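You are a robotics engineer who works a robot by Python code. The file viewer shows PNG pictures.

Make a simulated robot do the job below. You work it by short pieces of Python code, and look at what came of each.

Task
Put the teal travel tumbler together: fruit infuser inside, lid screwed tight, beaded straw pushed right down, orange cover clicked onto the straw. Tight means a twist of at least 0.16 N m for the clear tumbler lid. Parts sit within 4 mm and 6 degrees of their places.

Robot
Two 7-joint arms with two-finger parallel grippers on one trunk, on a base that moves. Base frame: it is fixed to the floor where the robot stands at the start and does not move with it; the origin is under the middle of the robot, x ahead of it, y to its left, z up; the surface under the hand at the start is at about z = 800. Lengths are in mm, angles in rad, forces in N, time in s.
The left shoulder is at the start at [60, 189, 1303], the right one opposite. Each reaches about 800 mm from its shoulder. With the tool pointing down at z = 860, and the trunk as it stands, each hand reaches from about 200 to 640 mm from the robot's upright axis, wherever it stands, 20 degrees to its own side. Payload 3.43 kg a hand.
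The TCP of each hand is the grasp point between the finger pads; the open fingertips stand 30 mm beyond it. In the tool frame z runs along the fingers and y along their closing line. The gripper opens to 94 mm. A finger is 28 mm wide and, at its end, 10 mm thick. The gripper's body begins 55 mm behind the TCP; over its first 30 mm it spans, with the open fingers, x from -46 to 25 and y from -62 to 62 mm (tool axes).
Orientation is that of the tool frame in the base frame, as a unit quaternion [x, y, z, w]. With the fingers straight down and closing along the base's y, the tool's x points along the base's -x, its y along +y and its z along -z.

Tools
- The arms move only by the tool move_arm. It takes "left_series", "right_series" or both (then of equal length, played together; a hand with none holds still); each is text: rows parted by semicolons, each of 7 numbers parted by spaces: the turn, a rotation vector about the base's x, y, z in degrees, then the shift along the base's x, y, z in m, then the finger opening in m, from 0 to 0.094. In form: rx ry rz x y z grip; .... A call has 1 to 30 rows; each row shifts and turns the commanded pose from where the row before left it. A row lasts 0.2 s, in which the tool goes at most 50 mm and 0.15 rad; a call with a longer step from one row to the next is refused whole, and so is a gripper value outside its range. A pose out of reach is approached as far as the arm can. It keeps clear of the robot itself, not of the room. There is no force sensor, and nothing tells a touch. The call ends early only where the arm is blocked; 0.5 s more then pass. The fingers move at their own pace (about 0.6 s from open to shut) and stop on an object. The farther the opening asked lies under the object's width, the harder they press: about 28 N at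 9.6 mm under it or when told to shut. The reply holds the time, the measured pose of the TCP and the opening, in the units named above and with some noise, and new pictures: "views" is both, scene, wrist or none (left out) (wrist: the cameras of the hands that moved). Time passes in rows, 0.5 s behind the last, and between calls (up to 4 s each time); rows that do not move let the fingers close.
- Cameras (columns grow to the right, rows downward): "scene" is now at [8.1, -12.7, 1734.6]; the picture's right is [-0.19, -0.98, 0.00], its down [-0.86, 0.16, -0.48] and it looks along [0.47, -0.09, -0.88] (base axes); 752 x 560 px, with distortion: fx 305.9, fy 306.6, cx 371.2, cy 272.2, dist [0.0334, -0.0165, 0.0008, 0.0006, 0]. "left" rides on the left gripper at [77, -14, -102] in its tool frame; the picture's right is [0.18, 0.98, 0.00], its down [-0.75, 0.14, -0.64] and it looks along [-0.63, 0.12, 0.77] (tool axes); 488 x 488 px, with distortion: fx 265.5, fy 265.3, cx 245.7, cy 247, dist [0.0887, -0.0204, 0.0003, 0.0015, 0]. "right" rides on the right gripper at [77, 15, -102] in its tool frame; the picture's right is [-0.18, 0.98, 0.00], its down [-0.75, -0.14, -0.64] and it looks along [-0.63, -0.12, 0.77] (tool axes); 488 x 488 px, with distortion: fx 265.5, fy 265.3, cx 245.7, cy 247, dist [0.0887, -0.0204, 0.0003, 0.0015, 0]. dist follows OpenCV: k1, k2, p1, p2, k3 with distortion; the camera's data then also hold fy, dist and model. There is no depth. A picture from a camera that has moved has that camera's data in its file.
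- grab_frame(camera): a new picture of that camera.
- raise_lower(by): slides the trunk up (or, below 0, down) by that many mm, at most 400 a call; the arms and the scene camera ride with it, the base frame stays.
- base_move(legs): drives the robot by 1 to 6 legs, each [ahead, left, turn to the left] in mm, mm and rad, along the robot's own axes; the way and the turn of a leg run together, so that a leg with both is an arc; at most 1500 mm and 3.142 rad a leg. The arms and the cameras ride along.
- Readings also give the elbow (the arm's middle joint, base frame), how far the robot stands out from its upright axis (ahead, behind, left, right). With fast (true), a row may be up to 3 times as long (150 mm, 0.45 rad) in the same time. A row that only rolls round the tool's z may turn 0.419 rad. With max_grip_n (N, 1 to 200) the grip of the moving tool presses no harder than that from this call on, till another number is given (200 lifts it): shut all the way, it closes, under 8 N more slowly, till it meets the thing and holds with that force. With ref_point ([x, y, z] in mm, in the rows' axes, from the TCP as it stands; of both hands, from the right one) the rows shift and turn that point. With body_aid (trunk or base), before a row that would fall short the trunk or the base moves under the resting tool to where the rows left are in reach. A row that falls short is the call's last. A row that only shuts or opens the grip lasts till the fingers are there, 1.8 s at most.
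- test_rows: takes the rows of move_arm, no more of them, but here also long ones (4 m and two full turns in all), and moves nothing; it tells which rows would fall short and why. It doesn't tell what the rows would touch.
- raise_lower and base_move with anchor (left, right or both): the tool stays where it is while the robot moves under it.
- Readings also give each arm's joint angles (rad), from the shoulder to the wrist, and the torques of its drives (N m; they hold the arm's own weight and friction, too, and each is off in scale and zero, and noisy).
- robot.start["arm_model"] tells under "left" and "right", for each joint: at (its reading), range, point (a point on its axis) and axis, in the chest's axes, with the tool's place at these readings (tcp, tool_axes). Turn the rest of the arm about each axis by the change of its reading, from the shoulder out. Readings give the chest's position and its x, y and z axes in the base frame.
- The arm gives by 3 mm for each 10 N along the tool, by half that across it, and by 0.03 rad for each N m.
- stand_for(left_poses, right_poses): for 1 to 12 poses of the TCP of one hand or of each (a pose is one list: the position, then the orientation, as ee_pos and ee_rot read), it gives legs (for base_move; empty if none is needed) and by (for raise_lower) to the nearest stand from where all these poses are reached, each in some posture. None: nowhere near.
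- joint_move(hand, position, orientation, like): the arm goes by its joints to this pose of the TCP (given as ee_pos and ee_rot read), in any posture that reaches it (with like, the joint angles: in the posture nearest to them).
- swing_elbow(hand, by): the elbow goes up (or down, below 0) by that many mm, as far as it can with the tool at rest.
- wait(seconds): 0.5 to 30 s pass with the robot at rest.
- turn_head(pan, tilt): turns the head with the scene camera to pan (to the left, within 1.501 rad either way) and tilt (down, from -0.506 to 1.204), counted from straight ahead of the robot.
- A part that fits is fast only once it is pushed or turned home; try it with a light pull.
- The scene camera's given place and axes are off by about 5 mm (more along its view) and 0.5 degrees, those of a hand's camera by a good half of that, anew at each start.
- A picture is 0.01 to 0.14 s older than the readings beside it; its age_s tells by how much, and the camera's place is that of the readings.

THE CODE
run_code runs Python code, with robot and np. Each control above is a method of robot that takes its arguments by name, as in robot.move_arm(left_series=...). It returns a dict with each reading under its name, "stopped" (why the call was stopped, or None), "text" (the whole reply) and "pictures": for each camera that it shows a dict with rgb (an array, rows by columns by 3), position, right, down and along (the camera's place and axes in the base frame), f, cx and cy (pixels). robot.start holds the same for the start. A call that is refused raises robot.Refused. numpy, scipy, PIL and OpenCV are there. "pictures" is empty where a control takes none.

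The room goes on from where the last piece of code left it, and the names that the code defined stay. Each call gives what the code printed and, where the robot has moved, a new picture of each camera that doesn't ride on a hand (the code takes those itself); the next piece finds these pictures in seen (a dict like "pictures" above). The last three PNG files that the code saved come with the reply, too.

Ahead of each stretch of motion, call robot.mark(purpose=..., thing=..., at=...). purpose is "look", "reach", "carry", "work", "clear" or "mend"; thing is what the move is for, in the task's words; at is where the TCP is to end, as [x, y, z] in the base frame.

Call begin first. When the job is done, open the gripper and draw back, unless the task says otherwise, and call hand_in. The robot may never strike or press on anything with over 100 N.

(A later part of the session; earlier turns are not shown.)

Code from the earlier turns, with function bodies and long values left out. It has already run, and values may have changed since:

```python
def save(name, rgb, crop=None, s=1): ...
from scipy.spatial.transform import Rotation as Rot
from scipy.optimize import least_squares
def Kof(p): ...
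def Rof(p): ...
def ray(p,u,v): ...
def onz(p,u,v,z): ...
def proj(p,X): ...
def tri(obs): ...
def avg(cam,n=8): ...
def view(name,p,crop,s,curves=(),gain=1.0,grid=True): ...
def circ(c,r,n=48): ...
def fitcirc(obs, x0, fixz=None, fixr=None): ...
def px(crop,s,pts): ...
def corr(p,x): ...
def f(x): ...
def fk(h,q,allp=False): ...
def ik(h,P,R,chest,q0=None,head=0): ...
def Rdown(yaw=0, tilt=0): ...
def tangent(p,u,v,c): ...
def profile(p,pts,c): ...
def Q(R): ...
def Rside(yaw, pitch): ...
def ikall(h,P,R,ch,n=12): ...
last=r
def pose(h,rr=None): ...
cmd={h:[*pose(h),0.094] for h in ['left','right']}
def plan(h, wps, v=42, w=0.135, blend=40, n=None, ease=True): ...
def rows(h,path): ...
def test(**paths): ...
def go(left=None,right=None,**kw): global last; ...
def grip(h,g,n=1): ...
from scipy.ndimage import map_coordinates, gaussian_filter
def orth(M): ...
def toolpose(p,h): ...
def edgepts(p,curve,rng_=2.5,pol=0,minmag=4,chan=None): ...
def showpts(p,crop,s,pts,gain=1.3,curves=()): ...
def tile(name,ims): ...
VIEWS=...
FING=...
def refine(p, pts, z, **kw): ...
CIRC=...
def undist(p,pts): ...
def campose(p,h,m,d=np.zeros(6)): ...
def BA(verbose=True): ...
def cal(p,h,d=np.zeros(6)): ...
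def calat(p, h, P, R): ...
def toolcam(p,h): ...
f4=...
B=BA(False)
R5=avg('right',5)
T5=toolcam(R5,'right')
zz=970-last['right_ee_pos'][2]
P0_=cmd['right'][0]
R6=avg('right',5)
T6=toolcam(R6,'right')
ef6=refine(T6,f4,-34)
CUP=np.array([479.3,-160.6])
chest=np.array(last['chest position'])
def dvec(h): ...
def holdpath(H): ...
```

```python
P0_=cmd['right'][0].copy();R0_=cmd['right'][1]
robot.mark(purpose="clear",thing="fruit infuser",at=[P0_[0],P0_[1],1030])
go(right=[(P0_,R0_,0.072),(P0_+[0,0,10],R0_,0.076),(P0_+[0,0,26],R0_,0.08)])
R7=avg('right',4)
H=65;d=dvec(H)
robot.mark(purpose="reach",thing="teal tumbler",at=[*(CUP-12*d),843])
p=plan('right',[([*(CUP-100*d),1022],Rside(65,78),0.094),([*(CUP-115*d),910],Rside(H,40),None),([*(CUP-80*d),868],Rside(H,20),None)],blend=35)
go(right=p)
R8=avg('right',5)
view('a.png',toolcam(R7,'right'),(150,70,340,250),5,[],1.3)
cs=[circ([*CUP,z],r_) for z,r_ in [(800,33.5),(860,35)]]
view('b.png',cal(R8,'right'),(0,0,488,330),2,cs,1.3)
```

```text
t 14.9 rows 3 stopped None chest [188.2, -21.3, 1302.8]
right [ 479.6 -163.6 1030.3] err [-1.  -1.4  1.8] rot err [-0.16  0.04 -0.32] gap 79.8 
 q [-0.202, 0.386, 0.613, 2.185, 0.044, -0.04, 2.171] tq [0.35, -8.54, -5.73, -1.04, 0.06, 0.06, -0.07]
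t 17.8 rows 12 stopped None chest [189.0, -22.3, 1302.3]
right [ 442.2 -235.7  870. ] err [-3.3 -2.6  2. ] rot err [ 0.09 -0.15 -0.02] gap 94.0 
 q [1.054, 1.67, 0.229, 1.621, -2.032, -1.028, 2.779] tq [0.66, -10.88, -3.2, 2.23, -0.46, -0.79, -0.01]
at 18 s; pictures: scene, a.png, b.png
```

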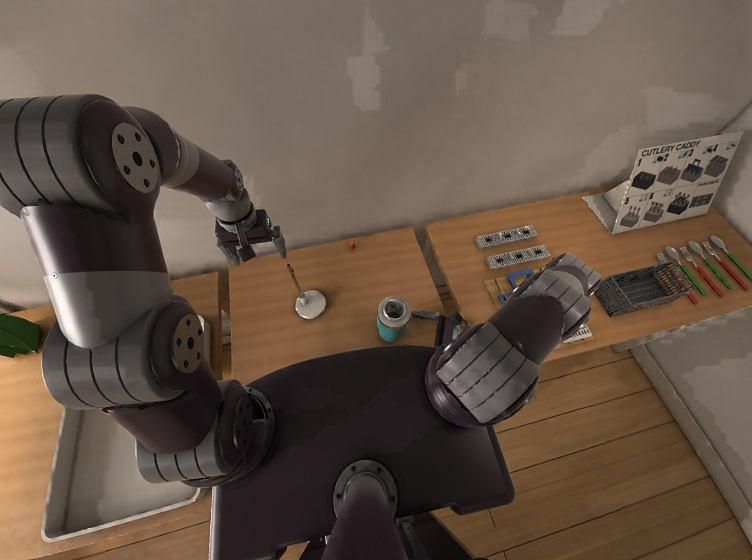

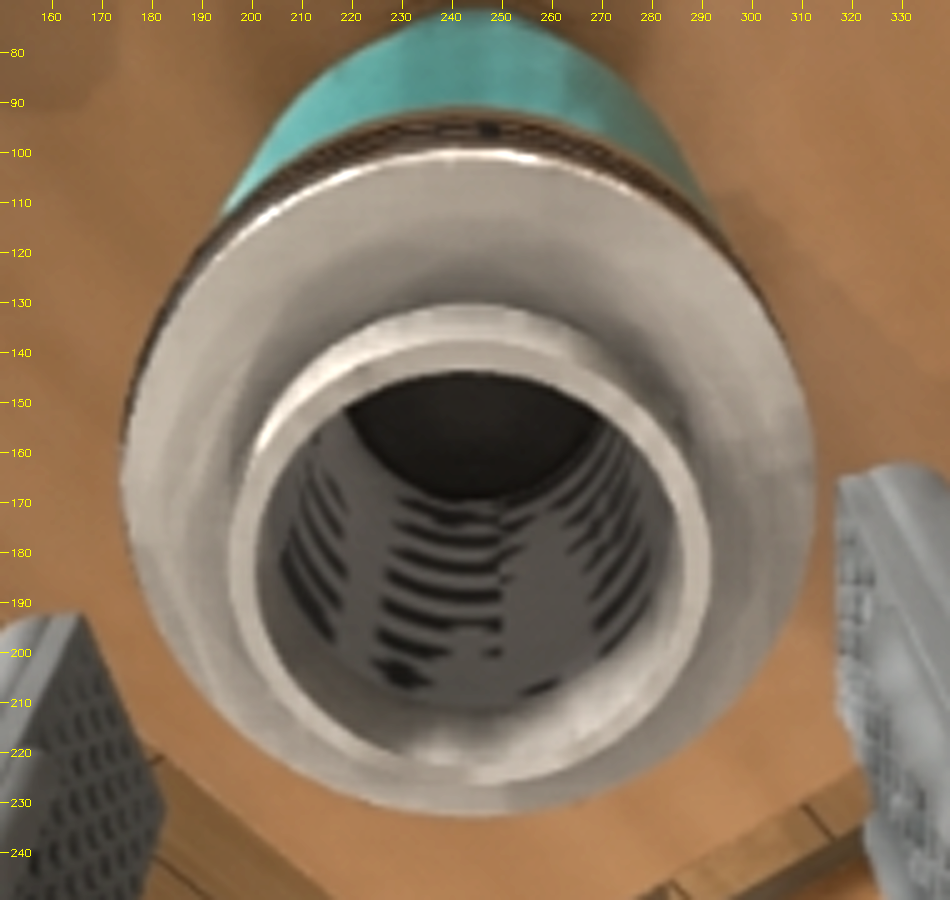

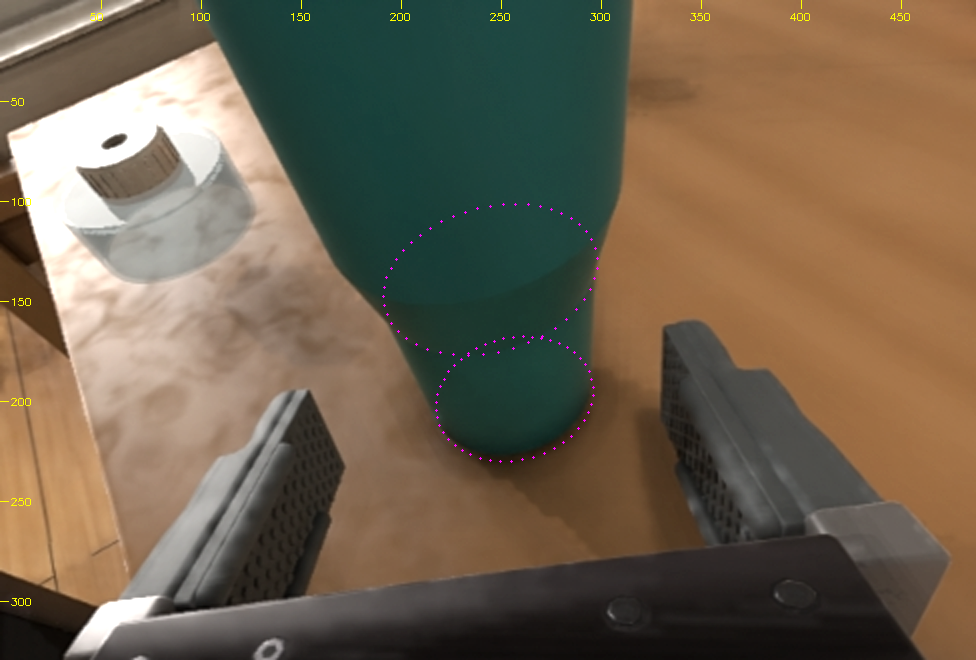

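```python
C8=cal(R8,'right')
def rowedge(p,v,u0,u1,chan=(-1,1,0)):
    im=gaussian_filter(p['rgb'].astype(float)@np.array(chan,float),0.5)[v,u0:u1];g=np.abs(np.gradient(im));i=np.argmax(g);lo=max(i-2,0);w=np.clip(g[lo:i+3]-.4*g[i],0,None);return u0+w@np.arange(lo,lo+len(w))/w.sum()
for v in [10,40,70,90,110,130,150,170,190]:
    a=rowedge(C8,v,95,240);b=rowedge(C8,v,270,330);print(v,round(a,1),round(b,1),tangent(C8,a,v,CUP),tangent(C8,b,v,CUP))
print(toolpose(R8,'right')[0],cmd['right'][0])
LID=B['lid']
view('a.png',C8,(25,50,140,150),9,[circ([*LID,848],24.3),circ([*LID,829],48.5),circ([*LID,800],48.5)],1.0)
```

```text
10 102.4 315.3 (936, 44.1) (918, 41.5)
40 118.4 313.4 (927, 43.9) (907, 41.4)
70 134.4 311.6 (915, 43.5) (895, 41.3)
90 144.8 310.2 (907, 43.4) (885, 41.1)
110 155.2 304.5 (897, 43.3) (874, 38.4)
130 166.0 298.4 (885, 42.9) (861, 35.1)
150 183.0 296.2 (868, 39.0) (845, 33.7)
170 197.6 295.5 (850, 35.9) (827, 33.2)
190 207.9 294.7 (829, 34.9) (806, 32.3)
[ 442.533456   -232.86077325  868.57506947] [ 445.49053906 -233.10462296  868.        ]
at 18 s; pictures: a.png
```

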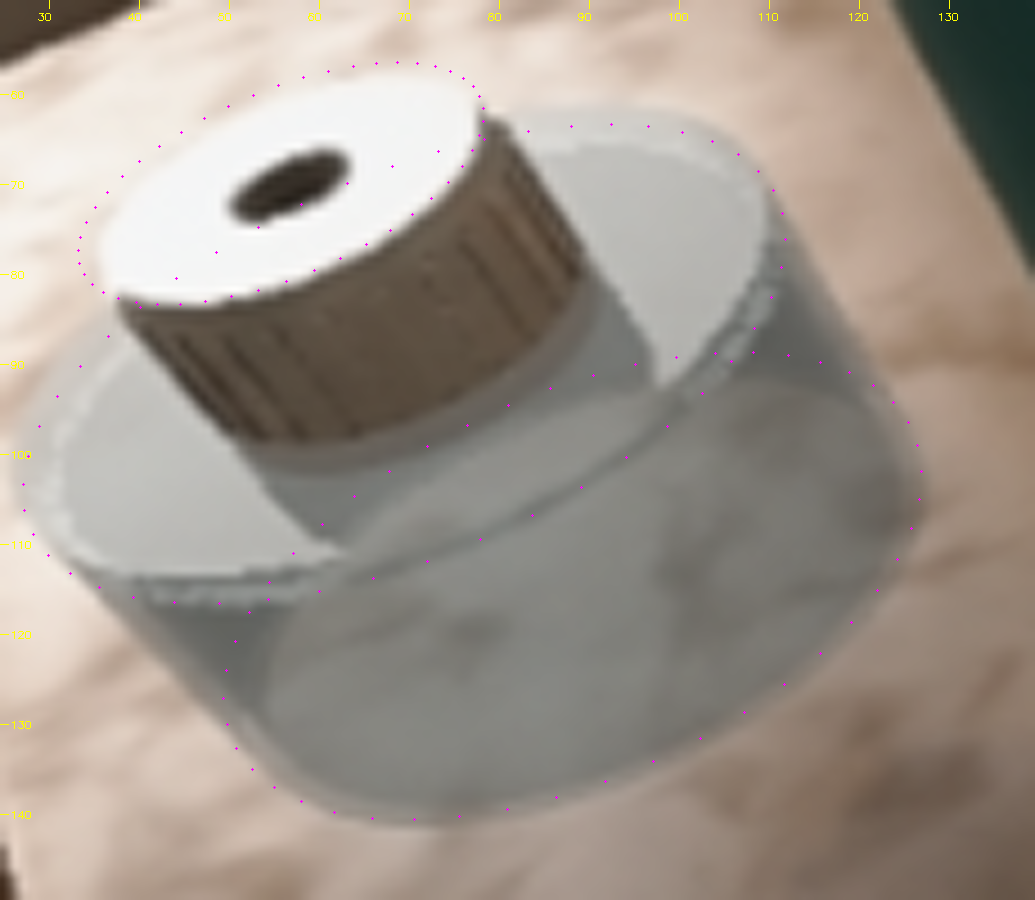

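```python
tgt=cmd['right'][0]+np.array([30.7,61.9,-27.0])
go(right=plan('right',[(tgt,None,0.086)],v=25))
R9=avg('right',4);C9=cal(R9,'right');T9=toolcam(R9,'right')
Pt,Rt=toolpose(R9,'right');print(Pt)
c0=Pt[:2]+12*d
for v in [170,190,210,230]:
    a=rowedge(C9,v,130,240);b=rowedge(C9,v,270,330);print(v,round(a,1),round(b,1),tangent(C9,a,v,c0),tangent(C9,b,v,c0))
view('b.png',C9,(0,0,488,330),2,[circ([*c0,z],r_) for z,r_ in [(800,33.5),(855,34.5)]],1.6)
```

```text
t 20.2 rows 5 stopped None chest [189.4, -22.1, 1302.3]
right [ 474.7 -171.6  842.3] err [-1.5 -0.4  1.3] rot err [ 0.08  0.15 -0.02] gap 85.9 
 q [0.752, 1.752, 0.276, 1.559, -1.7, -1.121, 2.672] tq [0.23, -10.38, -2.49, 2.31, -0.53, -0.75, -0.09]
[ 474.11111372 -169.18800239  843.90774105]
170 159.5 315.2 (889, 23.1) (873, 33.9)
190 152.2 325.6 (885, 28.9) (865, 38.4)
210 146.1 315.5 (881, 34.8) (850, 35.3)
230 130.7 312.5 (883, 43.0) (833, 34.6)
at 20 s; pictures: scene, b.png
```

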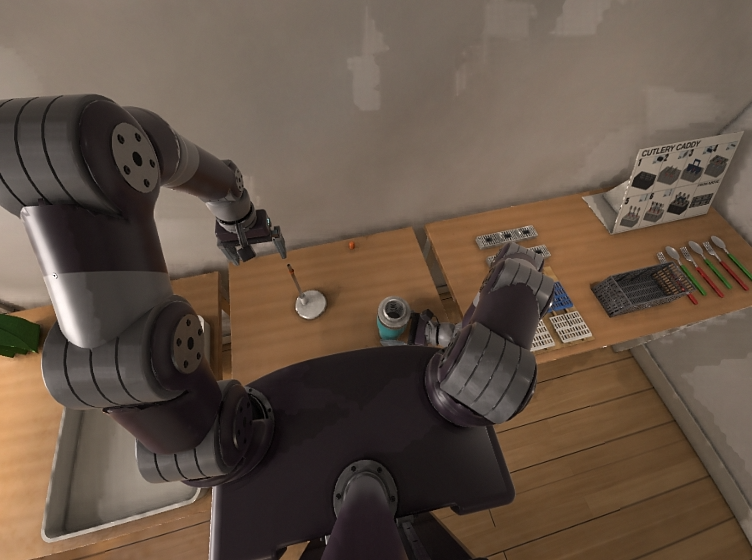

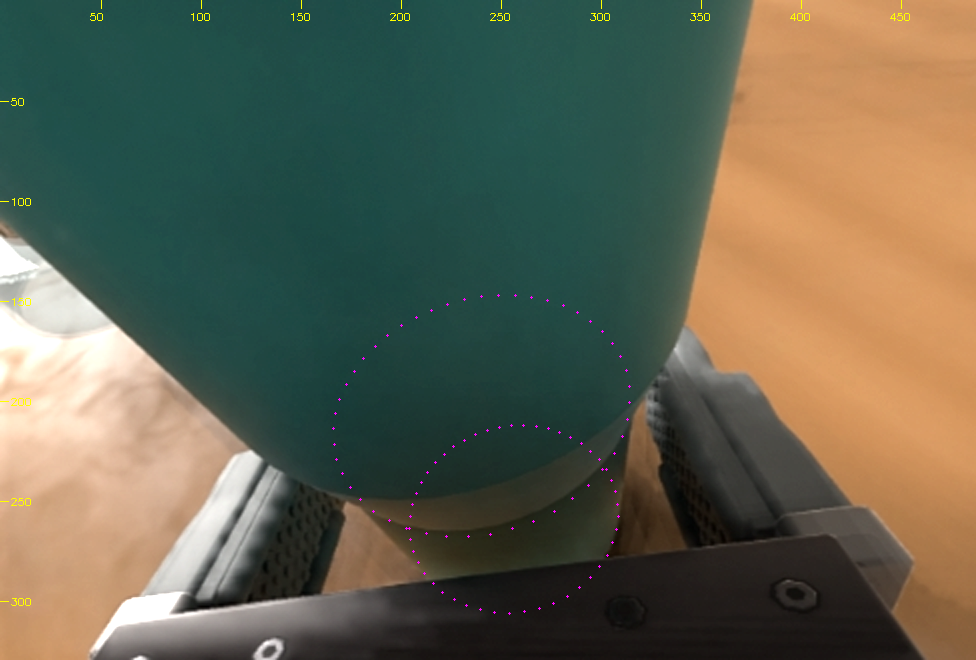

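```python
pts=[]
for v in [130,150,170,190,210]:
    u=int(np.interp(v,[110,225],[0,125]));a=rowedge(C9,v,max(0,u-15),u+15,(1,0,0));pts.append((a,v))
for v in [10,50,90,130]:
    pts.append((rowedge(C9,v,335,390,(1,0,0)),v))
print([tangent(C9,u,v,c0) for u,v in pts])
def dist_axis(p,u,v,c):
    o,dd=ray(p,u,v);n=np.array([-dd[1],dd[0]]);n/=np.linalg.norm(n);return abs((c-o[:2])@n)
s=least_squares(lambda c:[dist_axis(C9,u,v,c)-42.4 for u,v in pts],c0);print(s.x,s.x-c0,s.fun.round(2),(s.x-c0)@Rt[:2,1],(s.x-c0)@d)
```

```text
[(921, 43.5), (916, 43.4), (910, 43.3), (902, 43.2), (894, 43.1), (920, 42.7), (914, 42.6), (905, 42.6), (894, 42.4)]
[ 478.52993154 -159.23996219] [-0.65260132 -0.92765324] [ 0.19  0.1   0.02 -0.09 -0.22  0.14  0.03 -0.   -0.18] -0.20353600919017648 -1.1165405906487358
at 20 s; pictures: none, as the robot has not moved
```

```python
go(right=grip('right',0.055))
R10=avg('right',3)
view('b.png',R10,(0,0,488,330),2,[],1.6)
LID=np.array([376.6,75.6])
p=plan('left',[([480,105,1110],Rdown(40),None),([*LID,990],Rdown(90),0.076),([*LID,925],Rdown(108),None)],blend=60)
test(left=p+plan('left',[([*LID,863],Rdown(108),None)],n=1));print(len(p))
```

```text
t 20.8 rows 1 stopped None chest [189.2, -22.0, 1302.4]
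right [ 474.5 -171.9  841.9] err [-1.7 -0.7  0.9] rot err [ 0.13  0.25 -0.02] gap 73.6 
 q [0.754, 1.756, 0.274, 1.555, -1.702, -1.122, 2.676] tq [0.43, -10.19, -2.71, 1.84, -0.37, -0.47, -0.08]
left hand would fall short: row 11, 12, 13, 14, 15, 16, 17 (row 11: the arm would meet the robot's body; short by 6.0 mm and 0.035 rad; another posture of the arm reaches the last pose; with body_aid the robot looks for a place from which the rows are in reach)
16
at 21 s; pictures: scene, b.png
```

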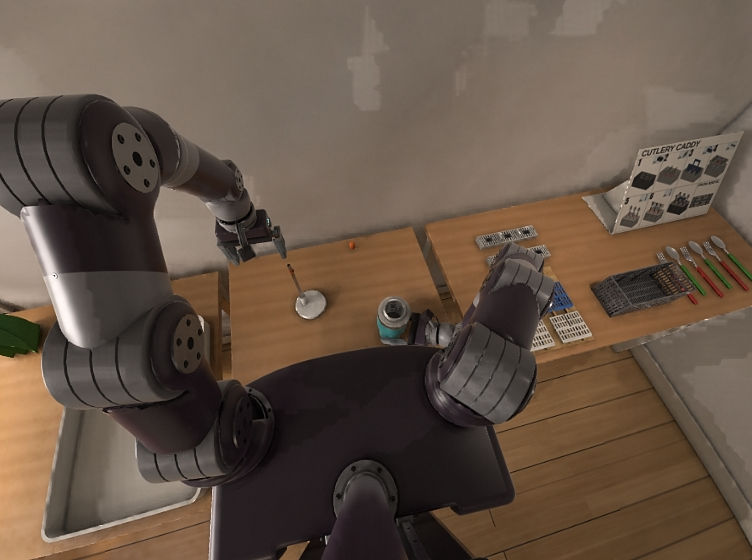

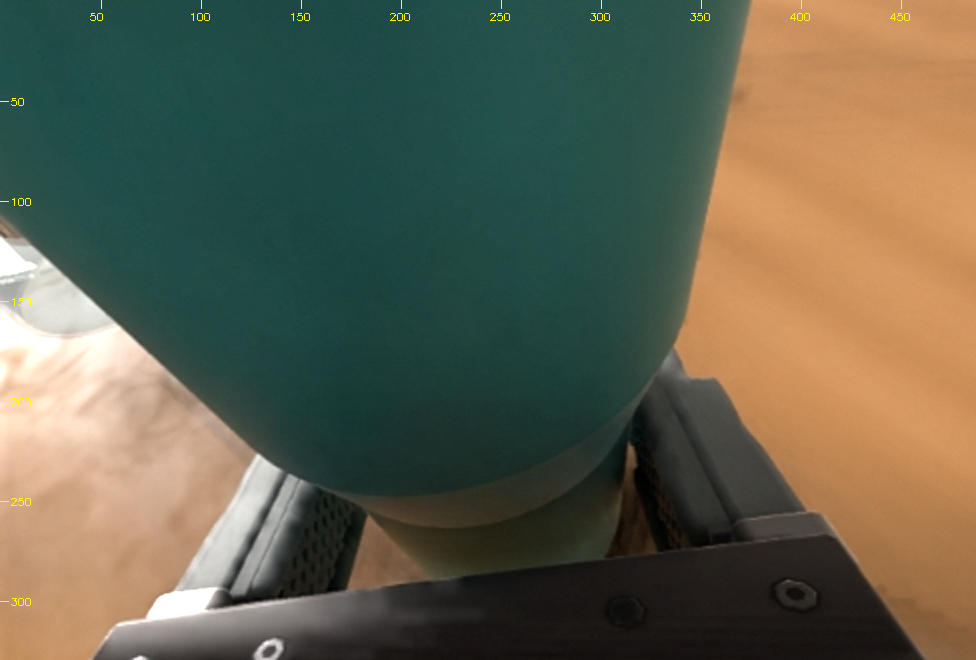

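```python
pts2=[]
for v in [130,150,170,190,210]:
    u=int(np.interp(v,[110,225],[0,125]));a=rowedge(R10,v,max(0,u-15),u+15,(1,0,0));pts2.append((a,v))
for v in [10,50,90,130]:
    pts2.append((rowedge(R10,v,335,390,(1,0,0)),v))
print((np.array(pts2)-np.array(pts))[:,0].round(1))
for wp in [[480,100,1000],[470,95,960]]:
  for zf in [925,900]:
    p=plan('left',[([520,118,1110],Rdown(30),None),(wp,Rdown(70),0.08),([*LID,zf],Rdown(108),0.076),([*LID,863],None,None)],blend=50)
    print(wp,zf,len(p));test(left=p)
```

```text
[ 1.3  1.3  1.2  1.   1.1 -1.  -0.8 -0.8 -0.5]
[480, 100, 1000] 925 17
left hand would fall short: row 15, 16 (row 15: the arm would meet the robot's body; short by 18.0 mm and 0.07 rad; another posture of the arm reaches the last pose; with body_aid the robot looks for a place from which the rows are in reach)
[480, 100, 1000] 900 17
left hand would fall short: row 15 (row 15: the arm would meet the robot's body; short by 6.0 mm and 0.035 rad; another posture of the arm reaches the last pose; with body_aid the robot looks for a place from which the rows are in reach)
[470, 95, 960] 925 17
left hand would fall short: row 15, 16 (row 15: the arm would meet the robot's body; short by 16.0 mm and 0.087 rad; another posture of the arm reaches the last pose; with body_aid the robot looks for a place from which the rows are in reach)
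[470, 95, 960] 900 17
left hand would fall short: row 15 (row 15: the arm would meet the robot's body; short by 4.0 mm and 0.017 rad; another posture of the arm reaches the last pose; with body_aid the robot looks for a place from which the rows are in reach)
at 21 s; pictures: scene
```

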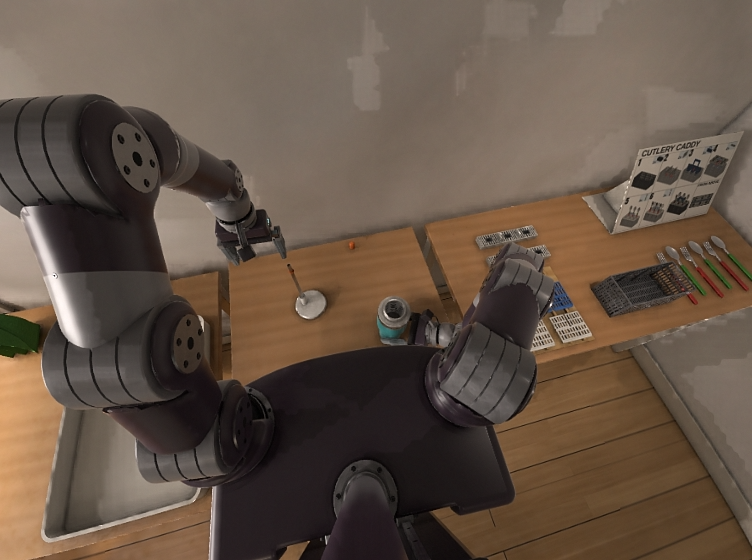

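```python
pa=plan('left',[([520,118,1110],Rdown(30),None),([465,93,990],Rdown(75),0.084),([405,79,908],Rdown(108),0.08)],blend=50)
sv=cmd['left'];cmd['left']=list(pa[-1])
pb=plan('left',[([LID[0]+2,LID[1],884],None,None),([*LID,863],None,None)],v=15,blend=10)
pc=[(np.array(x,float),Rdown(108),0.04) for x in [[*LID,870],[385,72,882],[405,62,900],[435,35,935],[460,0,975],[475,-40,1015],[479,-80,1050],[479,-120,1065],[479,-160,1065]]]
cmd['left']=sv
print(len(pa),len(pb));test(left=pa+pb+pc)
```

```text
16 6
Traceback (most recent call last):
  File "code33", line 7, in <module>
    print(len(pa),len(pb));test(left=pa+pb+pc)
                           ~~~~^^^^^^^^^^^^^^^
  File "code14", line 45, in test
    def test(**paths): print(robot.test_rows(**{h+'_series':rows(h,p) for h,p in paths.items()})['text'])
                             ~~~~~~~~~~~~~~~^^^^^^^^^^^^^^^^^^^^^^^^^^^^^^^^^^^^^^^^^^^^^^^^^^^^
Refused: the rows must be a list of 1 to 30 entries
at 21 s; pictures: none, as the robot has not moved
```

```python
test(left=pa+pb+pc[:-2]+pc[-1:])
```

```text
every row is in reach
at 21 s; pictures: scene
```

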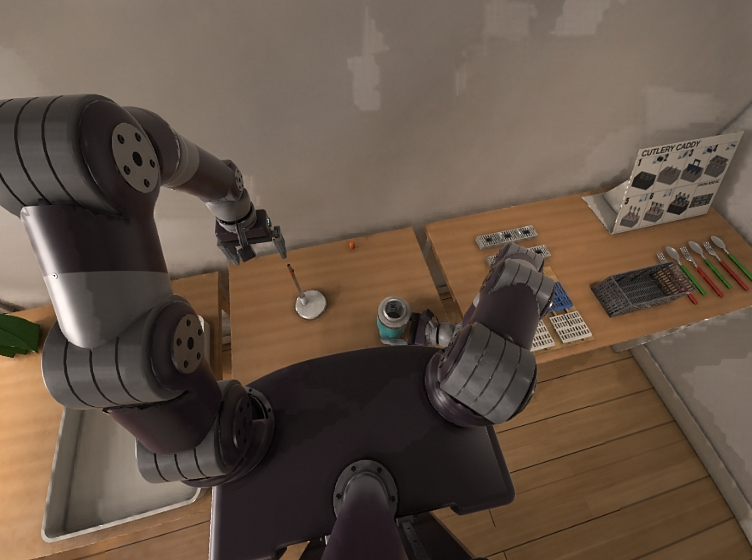

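```python
robot.mark(purpose="reach",thing="clear tumbler lid",at=[*LID,863])
go(left=pa)
L4=avg('left',5);C4=cal(L4,'left')
view('a.png',C4,(130,30,440,300),3,[circ([*LID,848],24.3),circ([*LID,831],48.5)],1.2)
print(toolpose(L4,'left')[0])
```

```text
t 26.6 rows 16 stopped None chest [188.1, -22.4, 1305.3]
left [402.8  78.5 908.7] err [-2.2 -0.5  0.7] rot err [-0.21  0.29 -0.02] gap 79.8 
 q [-0.511, 0.684, 0.997, 1.866, -0.012, -0.405, 2.402] tq [0.19, -10.07, -4.01, 1.31, -0.06, -0.06, 0.04]
[404.26157476  78.74311017 908.61729377]
at 27 s; pictures: scene, a.png
```

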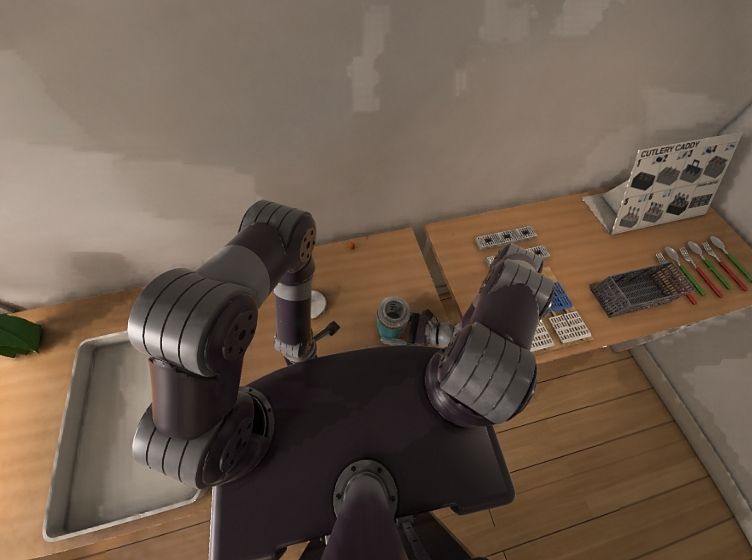

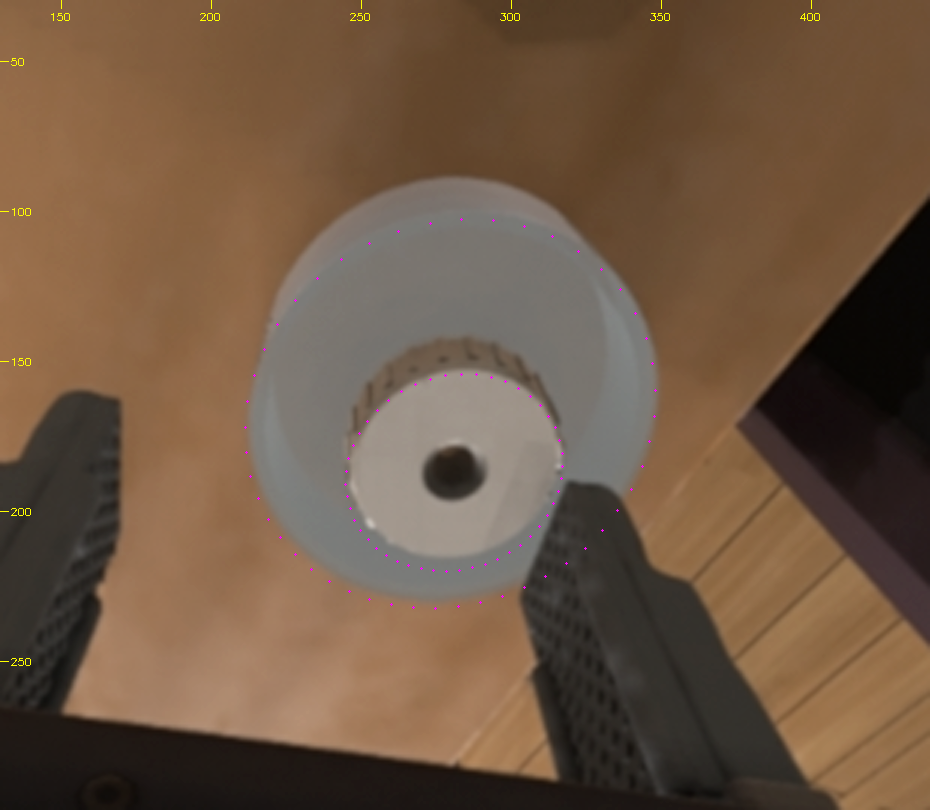

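```python
view('a.png',L4,(205,80,355,240),6,[],1.7)
tile('b.png',[view(None,L4,(140,150,185,225),7,[],2.2),view(None,L4,(295,180,340,250),7,[],2.2)])
```

```text
at 27 s; pictures: a.png, b.png
```

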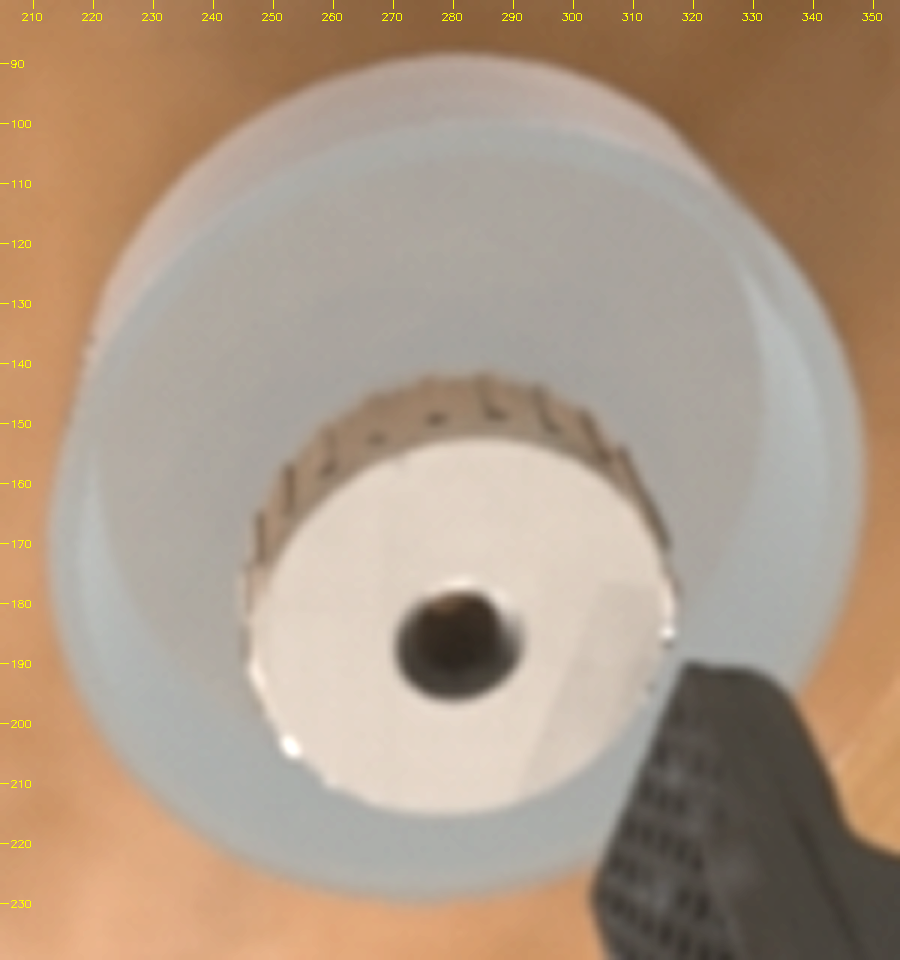

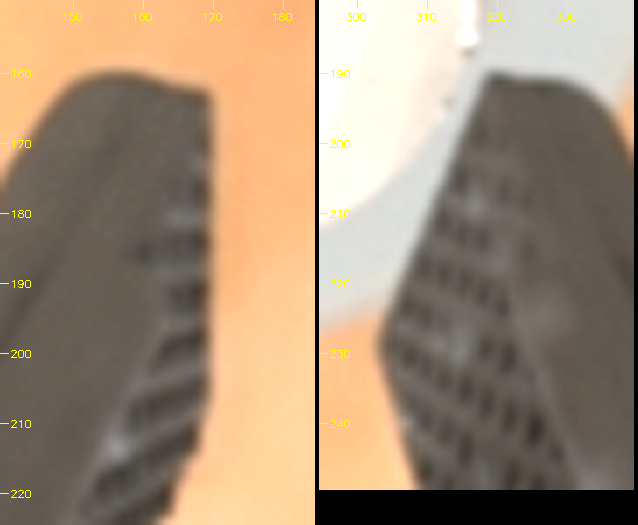

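```python
k4=px((205,80),6,[(252,640),(280,550),(360,472),(480,437),(580,460),(650,530),(668,610),(640,700),(560,780),(440,815),(340,790),(275,725)])
lt4=px((205,80),6,[(48,550),(70,670),(150,795),(280,880),(420,905),(570,875),(810,675),(855,570),(864,460),(830,340),(740,215),(640,152),(480,122),(330,160),(200,245)])
lb4=px((205,80),6,[(105,285),(170,185),(280,97),(400,57),(500,55),(600,82),(665,125)])
kb4=px((205,80),6,[(258,515),(290,465),(350,410),(420,380),(490,375),(560,395),(620,445)])
h4=px((205,80),6,[(395,650),(412,608),(460,588),(505,600),(524,640),(505,682),(455,702),(412,686)])
VIEWS['L4']=(L4,'left');VIEWS['R8']=(R8,'right')
CIRC['knob'][3]['L4']=refine(C4,k4,848)
CIRC['knob'][3]['R8']=px((25,50),9,[(130,295),(200,308),(300,282),(400,230),(465,175),(480,130)])
CIRC['lidtop']=('lid',831,48.5,{'L4':refine(C4,lt4,831),'R8':px((25,50),9,[(560,112),(640,105),(720,130),(775,190)])})
CIRC['lidbot']=('lid',800,48.5,{'L4':refine(C4,lb4,800),'R8':px((25,50),9,[(280,795),(400,828),(560,800),(720,735),(860,630),(922,530)])})
CIRC['knobbot']=('lid',831,24.5,{'L4':kb4,'R8':px((25,50),9,[(245,437),(320,443),(420,412),(520,355),(580,290)])})
CIRC['hole']=('lid',848,7,{'L4':h4,'R8':px((25,50),9,[(228,208),(260,174),(325,149),(350,166),(320,200),(258,225)])})
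FING.append(('left',79.8,[(318.5,189.8),(302.8,229.0),(169.7,162.5),(169.8,207.5)]))
B=BA(False)
Pt=toolpose(L4,'left')[0]+B['L4'][3:];print(Pt,B['L4'],B['R8'])
```

```text
left [ 0.15 -0.14 -0.26] [-1.3  1.8 -1.8] +- [0.13 0.15 0.12] [0.6 0.5 0.8]
right [ 0.09 -0.17 -0.06] [-1.3  0.4  0.7] +- [0.12 0.15 0.11] [0.6 0.4 0.8]
scene [-0.02 -0.58  0.66] [ 2.4 -1.8 -3.9] +- [0.21 0.23 0.21] [3.7 3.3 3.5]
pad [13.7 29.9  0.4] +- [0.1 0.5 0.2]
lid [376.6  75.4] +- [0.6 0.7]
cup [ 478.9 -160.2] +- [0.6 0.5]
inf [704.1 -84.1] +- [0.5 0.6]
cov [814.1 -90.5] +- [4.2 4.3]
knob [846.7  23.6] +- [1.  0.2]
rim [969.1  43.6] +- [1.3 0.2]
rimi [970.4  39.9] +- [1.3 0.2]
cupbase [804.1  33.4] +- [3.8 1.2]
flange [881.6  43.6] +- [1.1 0.2]
collar [894.9  28.8] +- [1.2 0.2]
collari [892.9  25.6] +- [1.7 0.3]
infbase [798.6  25.8] +- [2.  0.6]
covtop [825.   6.] +- [15.   0.4]
lidtop [830.3  48.6] +- [1.2 0.3]
lidbot [798.8  48.9] +- [1.1 0.4]
knobbot [832.   24.8] +- [1.1 0.3]
hole [846.6   7.3] +- [1.1 0.1]
lidhole [376.6  74.1 849.6] +- [1.1 1.3 5.7]
tube [620.8  93.5 862.5] +- [1.  0.8 1.9]
strawtop [ 619.2   93.3 1055.3] +- [2.  0.8 4.2]
bead [ 620.3   93.3 1021.8] +- [1.8 0.8 4.2]
covmid [813.  -89.3 814.8] +- [1.9 1.8 6.3]
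[404.57956558  79.42991944 910.0334051 ] [ 7.09879548e-04 -1.74713518e-05 -1.02607606e-04  3.17990822e-01
  6.86809267e-01  1.41611133e+00] [-3.61974037e-04 -8.75714929e-05  6.40076842e-05  6.72305240e-03
 -1.87893916e-01 -5.07150529e-01]
at 27 s; pictures: none, as the robot has not moved
```

```python
tgt=cmd['left'][0]+np.array([-28.0,-4.0,-47.3])
pb=plan('left',[(tgt+[2,0,22],None,0.074),(tgt,None,0.068)],v=18,blend=10)
go(left=pb)
L5=avg('left',5);T5=toolcam(L5,'left')
print(toolpose(L5,'left')[0])
def autocirc(T,c,r_,arcs=None,rng_=3,**kw):
    a=np.linspace(0,360,90,endpoint=False);cv=circ(c,r_,90);out=[]
    for a0,a1 in (arcs or [(0,360)]):
        aa=np.radians(np.arange(a0,a1+.1,4));cv=np.array(c,float)+np.c_[r_*np.cos(aa),r_*np.sin(aa),0*aa]
        e_=edgepts(T,cv,rng_=rng_,**kw)
        if len(e_): out+= [tuple(q) for q in e_]
    return out
ek=autocirc(T5,[0,0,-16],23.6);et=autocirc(T5,[0,0,-32.3],48.6,[(-50,50)]);eb=autocirc(T5,[0,0,-63.5],48.9,[(135,225)])
print(fitcirc([(T5,ek)],[0,0,-16,23.6],fixr=23.6),fitcirc([(T5,ek)],[0,0,-16,23.6],fixz=-16))
save('a.png',showpts(T5,(140,70,350,280),5,ek+et+eb,1.7))
```

```text
t 28.3 rows 5 stopped None chest [187.9, -22.5, 1305.3]
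left [374.2  75.  862.8] err [-2.8  0.   2.1] rot err [ 0.09 -0.07 -0.18] gap 67.4 
 q [-0.627, 0.859, 1.063, 1.723, 0.002, -0.503, 2.503] tq [-0.19, -9.56, -2.31, 1.18, 0.01, 0.03, 0.03]
[375.70805907  74.71677603 862.33664281]
(array([  0.5,  -0.4, -19.2,  23.6]), 0.29) (array([ -1.5,  -0.7, -16. ,  23. ]), 0.28)
at 28 s; pictures: scene, a.png
```

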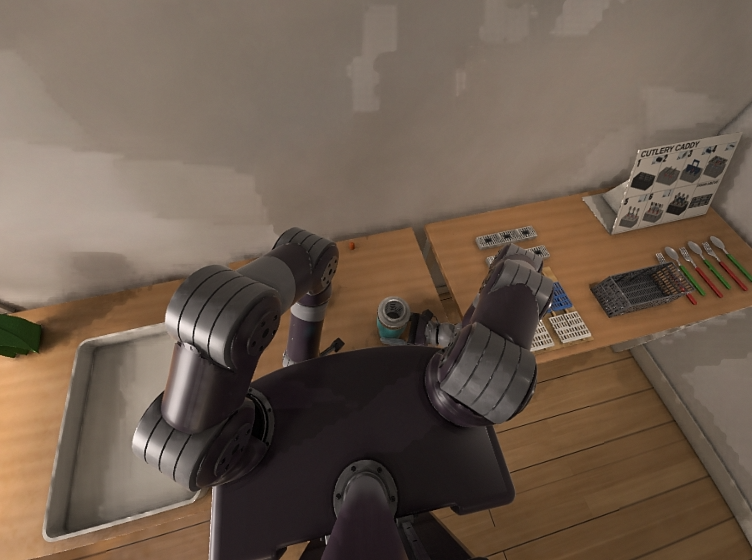

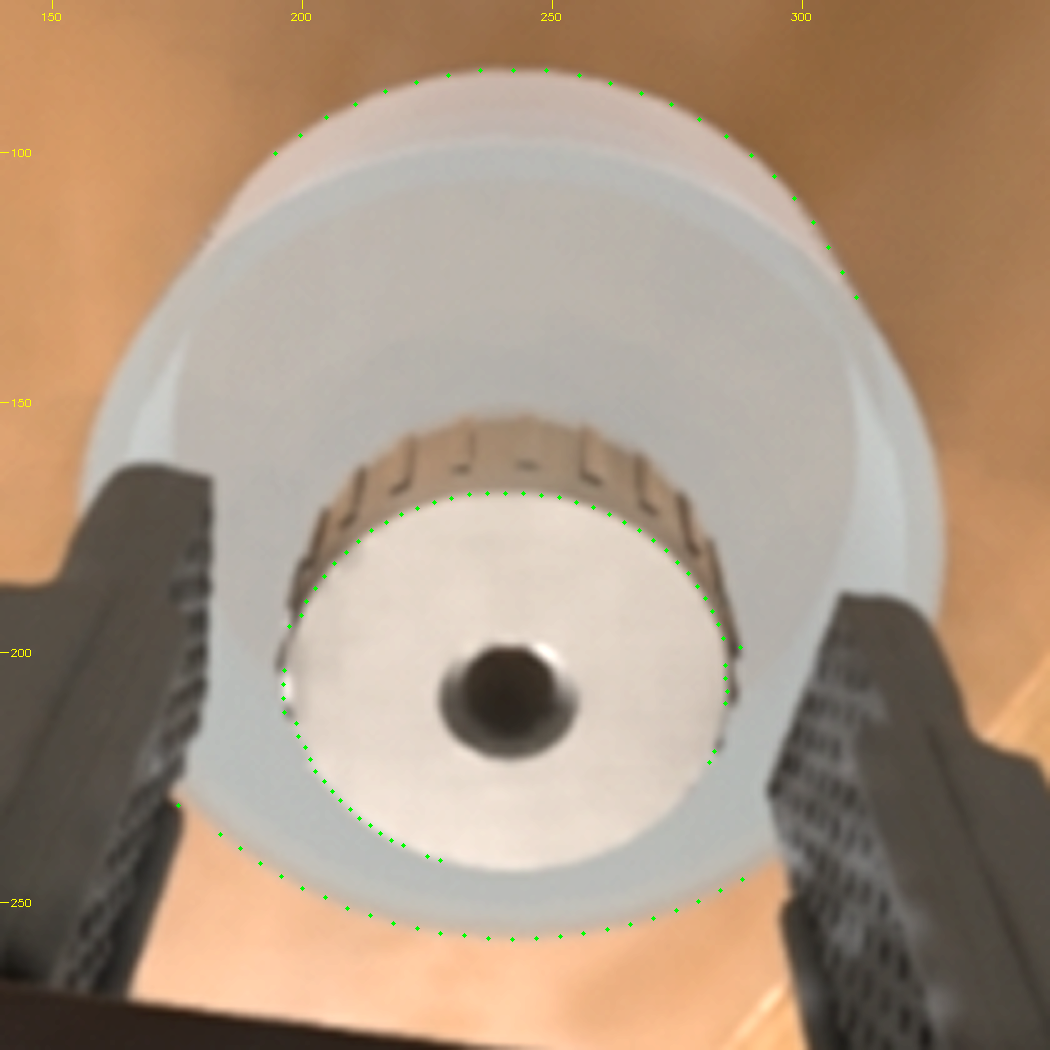

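```python
VIEWS['L5']=(L5,'left')
CIRC['knob'][3]['L5']=ek
lt5=px((140,70),5,[(80,490),(100,400),(150,315),(300,185),(400,148),(500,137),(620,150),(740,200),(900,370),(935,460),(944,560)])
CIRC['lidtop'][3]['L5']=et+refine(T5,lt5,-32.3)
CIRC['lidbot'][3]['L5']=eb
h5=px((140,70),5,[(438,700),(455,660),(510,642),(562,660),(579,700),(560,742),(510,760),(458,742)])
CIRC['hole'][3]['L5']=h5
B=BA(False)
Pt,Rt=toolpose(L5,'left');Pt=Pt+B['L5'][3:];Rt=Rot.from_rotvec(B['L5'][:3]).as_matrix()@Rt
print(Pt,'knob in tool',Rt.T@(np.r_[B['lid'],B['knob'][0]]-Pt),'bot',Rt.T@(np.r_[B['lid'],B['lidbot'][0]]-Pt))
```

```text
left [ 0.12 -0.11 -0.27] [-1.4  1.8 -1.9] +- [0.12 0.14 0.12] [0.6 0.4 0.8]
right [ 0.11 -0.17 -0.09] [-1.4  0.4  0.6] +- [0.11 0.14 0.11] [0.6 0.4 0.8]
scene [-0.01 -0.58  0.66] [ 2.6 -1.9 -4. ] +- [0.21 0.23 0.21] [3.7 3.3 3.5]
pad [13.6 29.8  0.4] +- [0.1 0.5 0.2]
lid [376.5  75.1] +- [0.5 0.6]
cup [ 478.9 -160.3] +- [0.6 0.5]
inf [704.1 -84.2] +- [0.5 0.6]
cov [814.1 -90.5] +- [4.2 4.3]
knob [846.1  23.4] +- [1.  0.2]
rim [969.   43.6] +- [1.3 0.2]
rimi [970.3  39.9] +- [1.3 0.2]
cupbase [803.8  33.4] +- [3.8 1.1]
flange [881.5  43.6] +- [1.1 0.2]
collar [894.8  28.8] +- [1.2 0.2]
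collari [892.9  25.6] +- [1.7 0.3]
infbase [798.4  25.8] +- [2.  0.6]
covtop [825.   6.] +- [15.   0.4]
lidtop [829.9  48.6] +- [1.1 0.3]
lidbot [798.2  48.8] +- [1.  0.4]
knobbot [831.5  24.8] +- [1.  0.3]
hole [846.1   7.4] +- [1.  0.1]
lidhole [376.5  74.1 849.6] +- [1.  1.3 5.7]
tube [620.8  93.5 862.2] +- [1.  0.7 1.9]
strawtop [ 619.3   93.3 1055.2] +- [2.  0.8 4.2]
bead [ 620.3   93.3 1021.7] +- [1.8 0.8 4.2]
covmid [813.  -89.3 814.6] +- [1.9 1.8 6.3]
[375.81404655  75.34343661 863.32252324] knob in tool [ 0.47104026 -0.58074957 17.22658771] bot [ 0.61169055 -0.58511791 65.12766304]
at 28 s; pictures: none, as the robot has not moved
```

```python
go(left=grip('left',0.036))
assert 44<last['left_finger_gap']<52
robot.mark(purpose="carry",thing="clear tumbler lid",at=[*CUP,1020])
P0_=cmd['left'][0]
pre=CUP+30*dvec(108)
p=plan('left',[(P0_+[3,-1,18],None,None),([425,45,925],None,None),([462,-30,1040],None,None),([468,-90,1070],None,None),([pre[0]+2,pre[1],1064],None,None)],blend=30)
for q in p: print(q[0].round(0),round(np.linalg.norm(q[0][:2]-CUP)))
test(left=p)
```

```text
t 28.8 rows 1 stopped None chest [188.0, -22.5, 1305.3]
left [374.4  75.1 863. ] err [-2.6  0.1  2.3] rot err [ 0.07  0.09 -0.18] gap 46.7 
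 q [-0.625, 0.857, 1.063, 1.724, 0.0, -0.501, 2.503] tq [-0.04, -9.16, -2.44, 1.45, 0.22, -0.04, 0.03]
[383.  72. 879.] 252
[407.  57. 906.] 229
[427.  38. 935.] 206
[438.  18. 967.] 183
[449.  -3. 999.] 161
[ 459.  -25. 1030.] 137
[ 465.  -56. 1053.] 105
[ 468.  -93. 1067.] 69
[ 471. -120. 1066.] 41
[ 472. -132. 1064.] 29
every row is in reach
at 29 s; pictures: scene
```

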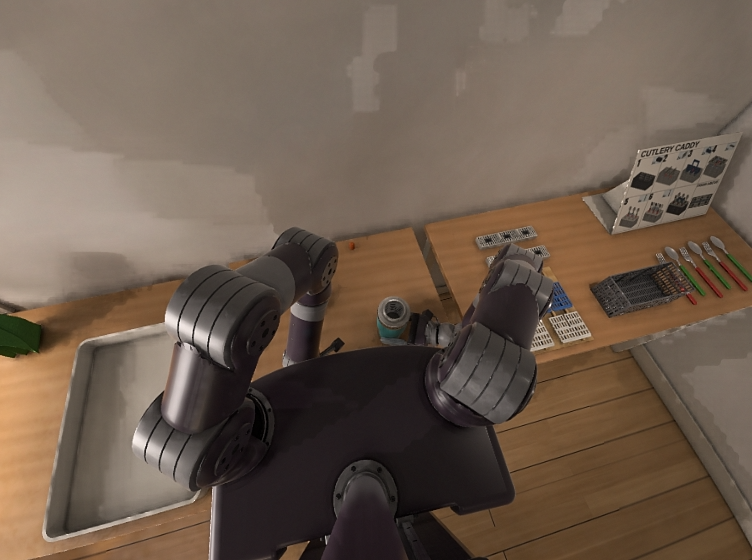

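```python
go(left=p)
L6=avg('left',6);C6=cal(L6,'left');T6=toolcam(L6,'left')
print(toolpose(L6,'left')[0])
view('a.png',C6,(130,0,360,280),4,[circ([*CUP,972],43.6,72),circ([*CUP,985.5],28.8)],1.4)
```

```text
t 31.3 rows 10 stopped None chest [187.6, -22.9, 1308.3]
left [ 468.1 -132.6 1065.5] err [-3.9 -0.5  1.5] rot err [ 0.16  0.03 -0.18] gap 46.7 
 q [-0.935, 0.52, 0.469, 1.737, 0.0, 0.417, 2.813] tq [0.02, -14.27, -7.82, -2.76, 0.02, -0.06, -0.01]
[ 468.85829385 -131.63371735 1065.09824897]
at 31 s; pictures: scene, a.png
```

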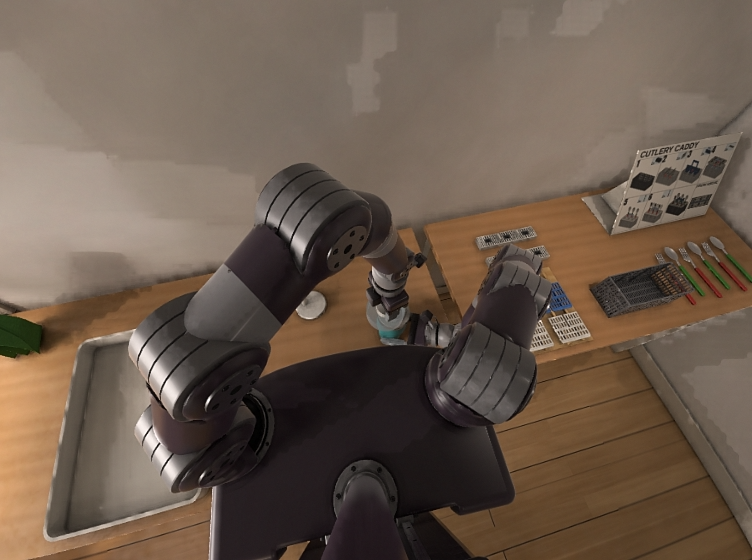

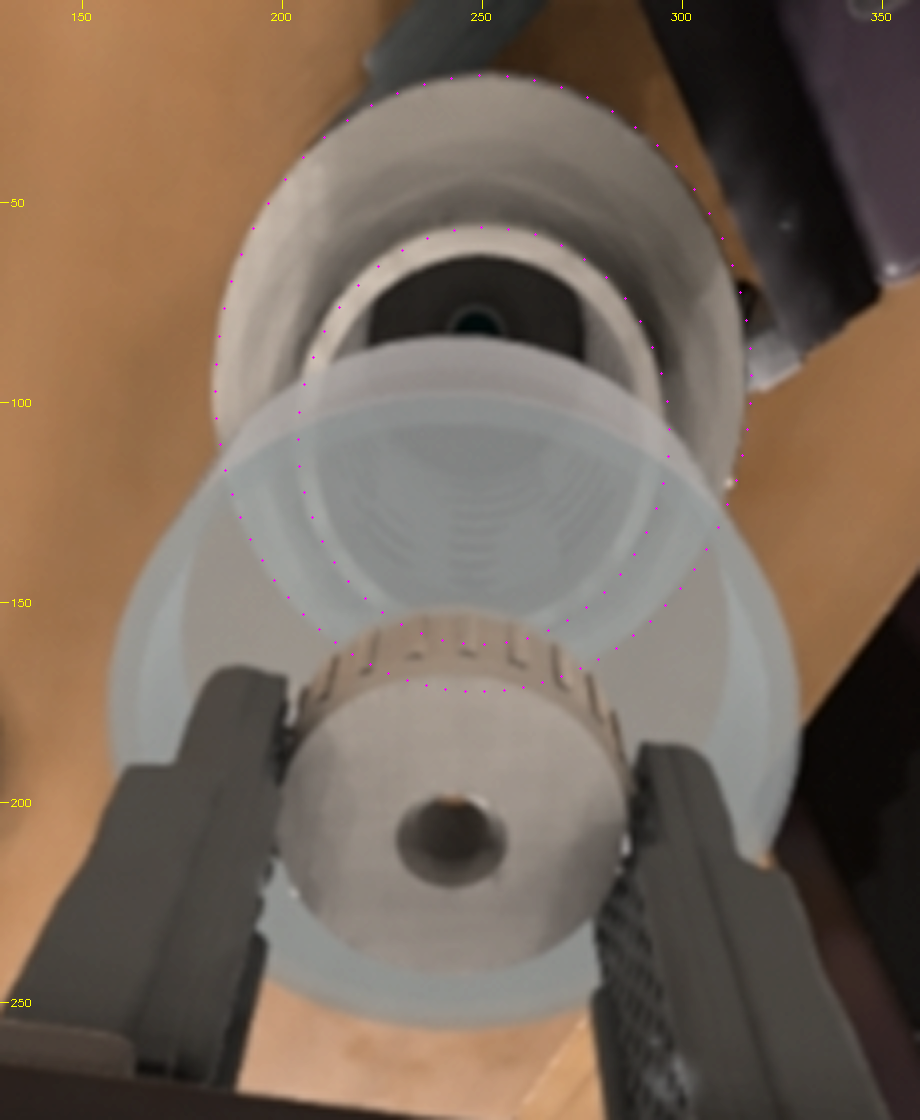

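```python
Pt=(toolpose(L6,'left')[0]+pose('left')[0])/2
Rz=Rot.from_euler('z',107.8,degrees=True).as_matrix()
c=Rz.T@(np.r_[CUP,971.5]-Pt);print(c)
efl=autocirc(T6,c,43.6,[(85,270)]);ecl=autocirc(T6,c+[0,0,13.3],28.8,[(115,245)],rng_=2.5,pol=-1)
ff=fitcirc([(T6,efl)],[*c,43.6],fixr=43.6);print('flange',ff,fitcirc([(T6,efl)],[*c,43.6],fixz=c[2]),'collar',fitcirc([(T6,ecl)],[*c,28.8],fixz=c[2]+13.3))
ek6=autocirc(T6,[-.5,0,-17.2],23.4,[(-50,50),(120,240)],rng_=2);et6=autocirc(T6,[-.5,0,-33.4],48.6,[(-30,30),(85,125),(235,268)],rng_=2);eb6=autocirc(T6,[-.5,0,-65.1],48.8,[(135,225)],rng_=2)
print('knob',fitcirc([(T6,ek6)],[0,0,-17,23.4],fixz=-17.2),'top',fitcirc([(T6,et6)],[0,0,-33,48.6],fixz=-33.4),'bot',fitcirc([(T6,eb6)],[0,0,-65,48.8],fixz=-65.1,fixr=48.8))
save('a.png',showpts(T6,(140,0,350,280),4,efl+ecl+ek6+et6+eb6,1.5))
view('b.png',T6,(215,55,285,100),12,[],2.5)
```

```text
[-30.42752004  -1.59568969 -93.79912448]
flange (array([-30.9,  -1.9, -94.2,  43.6]), 0.22) (array([-31. ,  -2. , -93.8,  43.5]), 0.22) collar (array([-31.1,  -2. , -80.5,  28.9]), 0.07)
knob (array([ -0.8,   0.1, -17.2,  23. ]), 0.21) top (array([ -0.7,   0.2, -33.4,  48.6]), 0.33) bot (array([ -0.6,  -0.4, -65.1,  48.8]), 0.26)
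at 31 s; pictures: a.png, b.png
```

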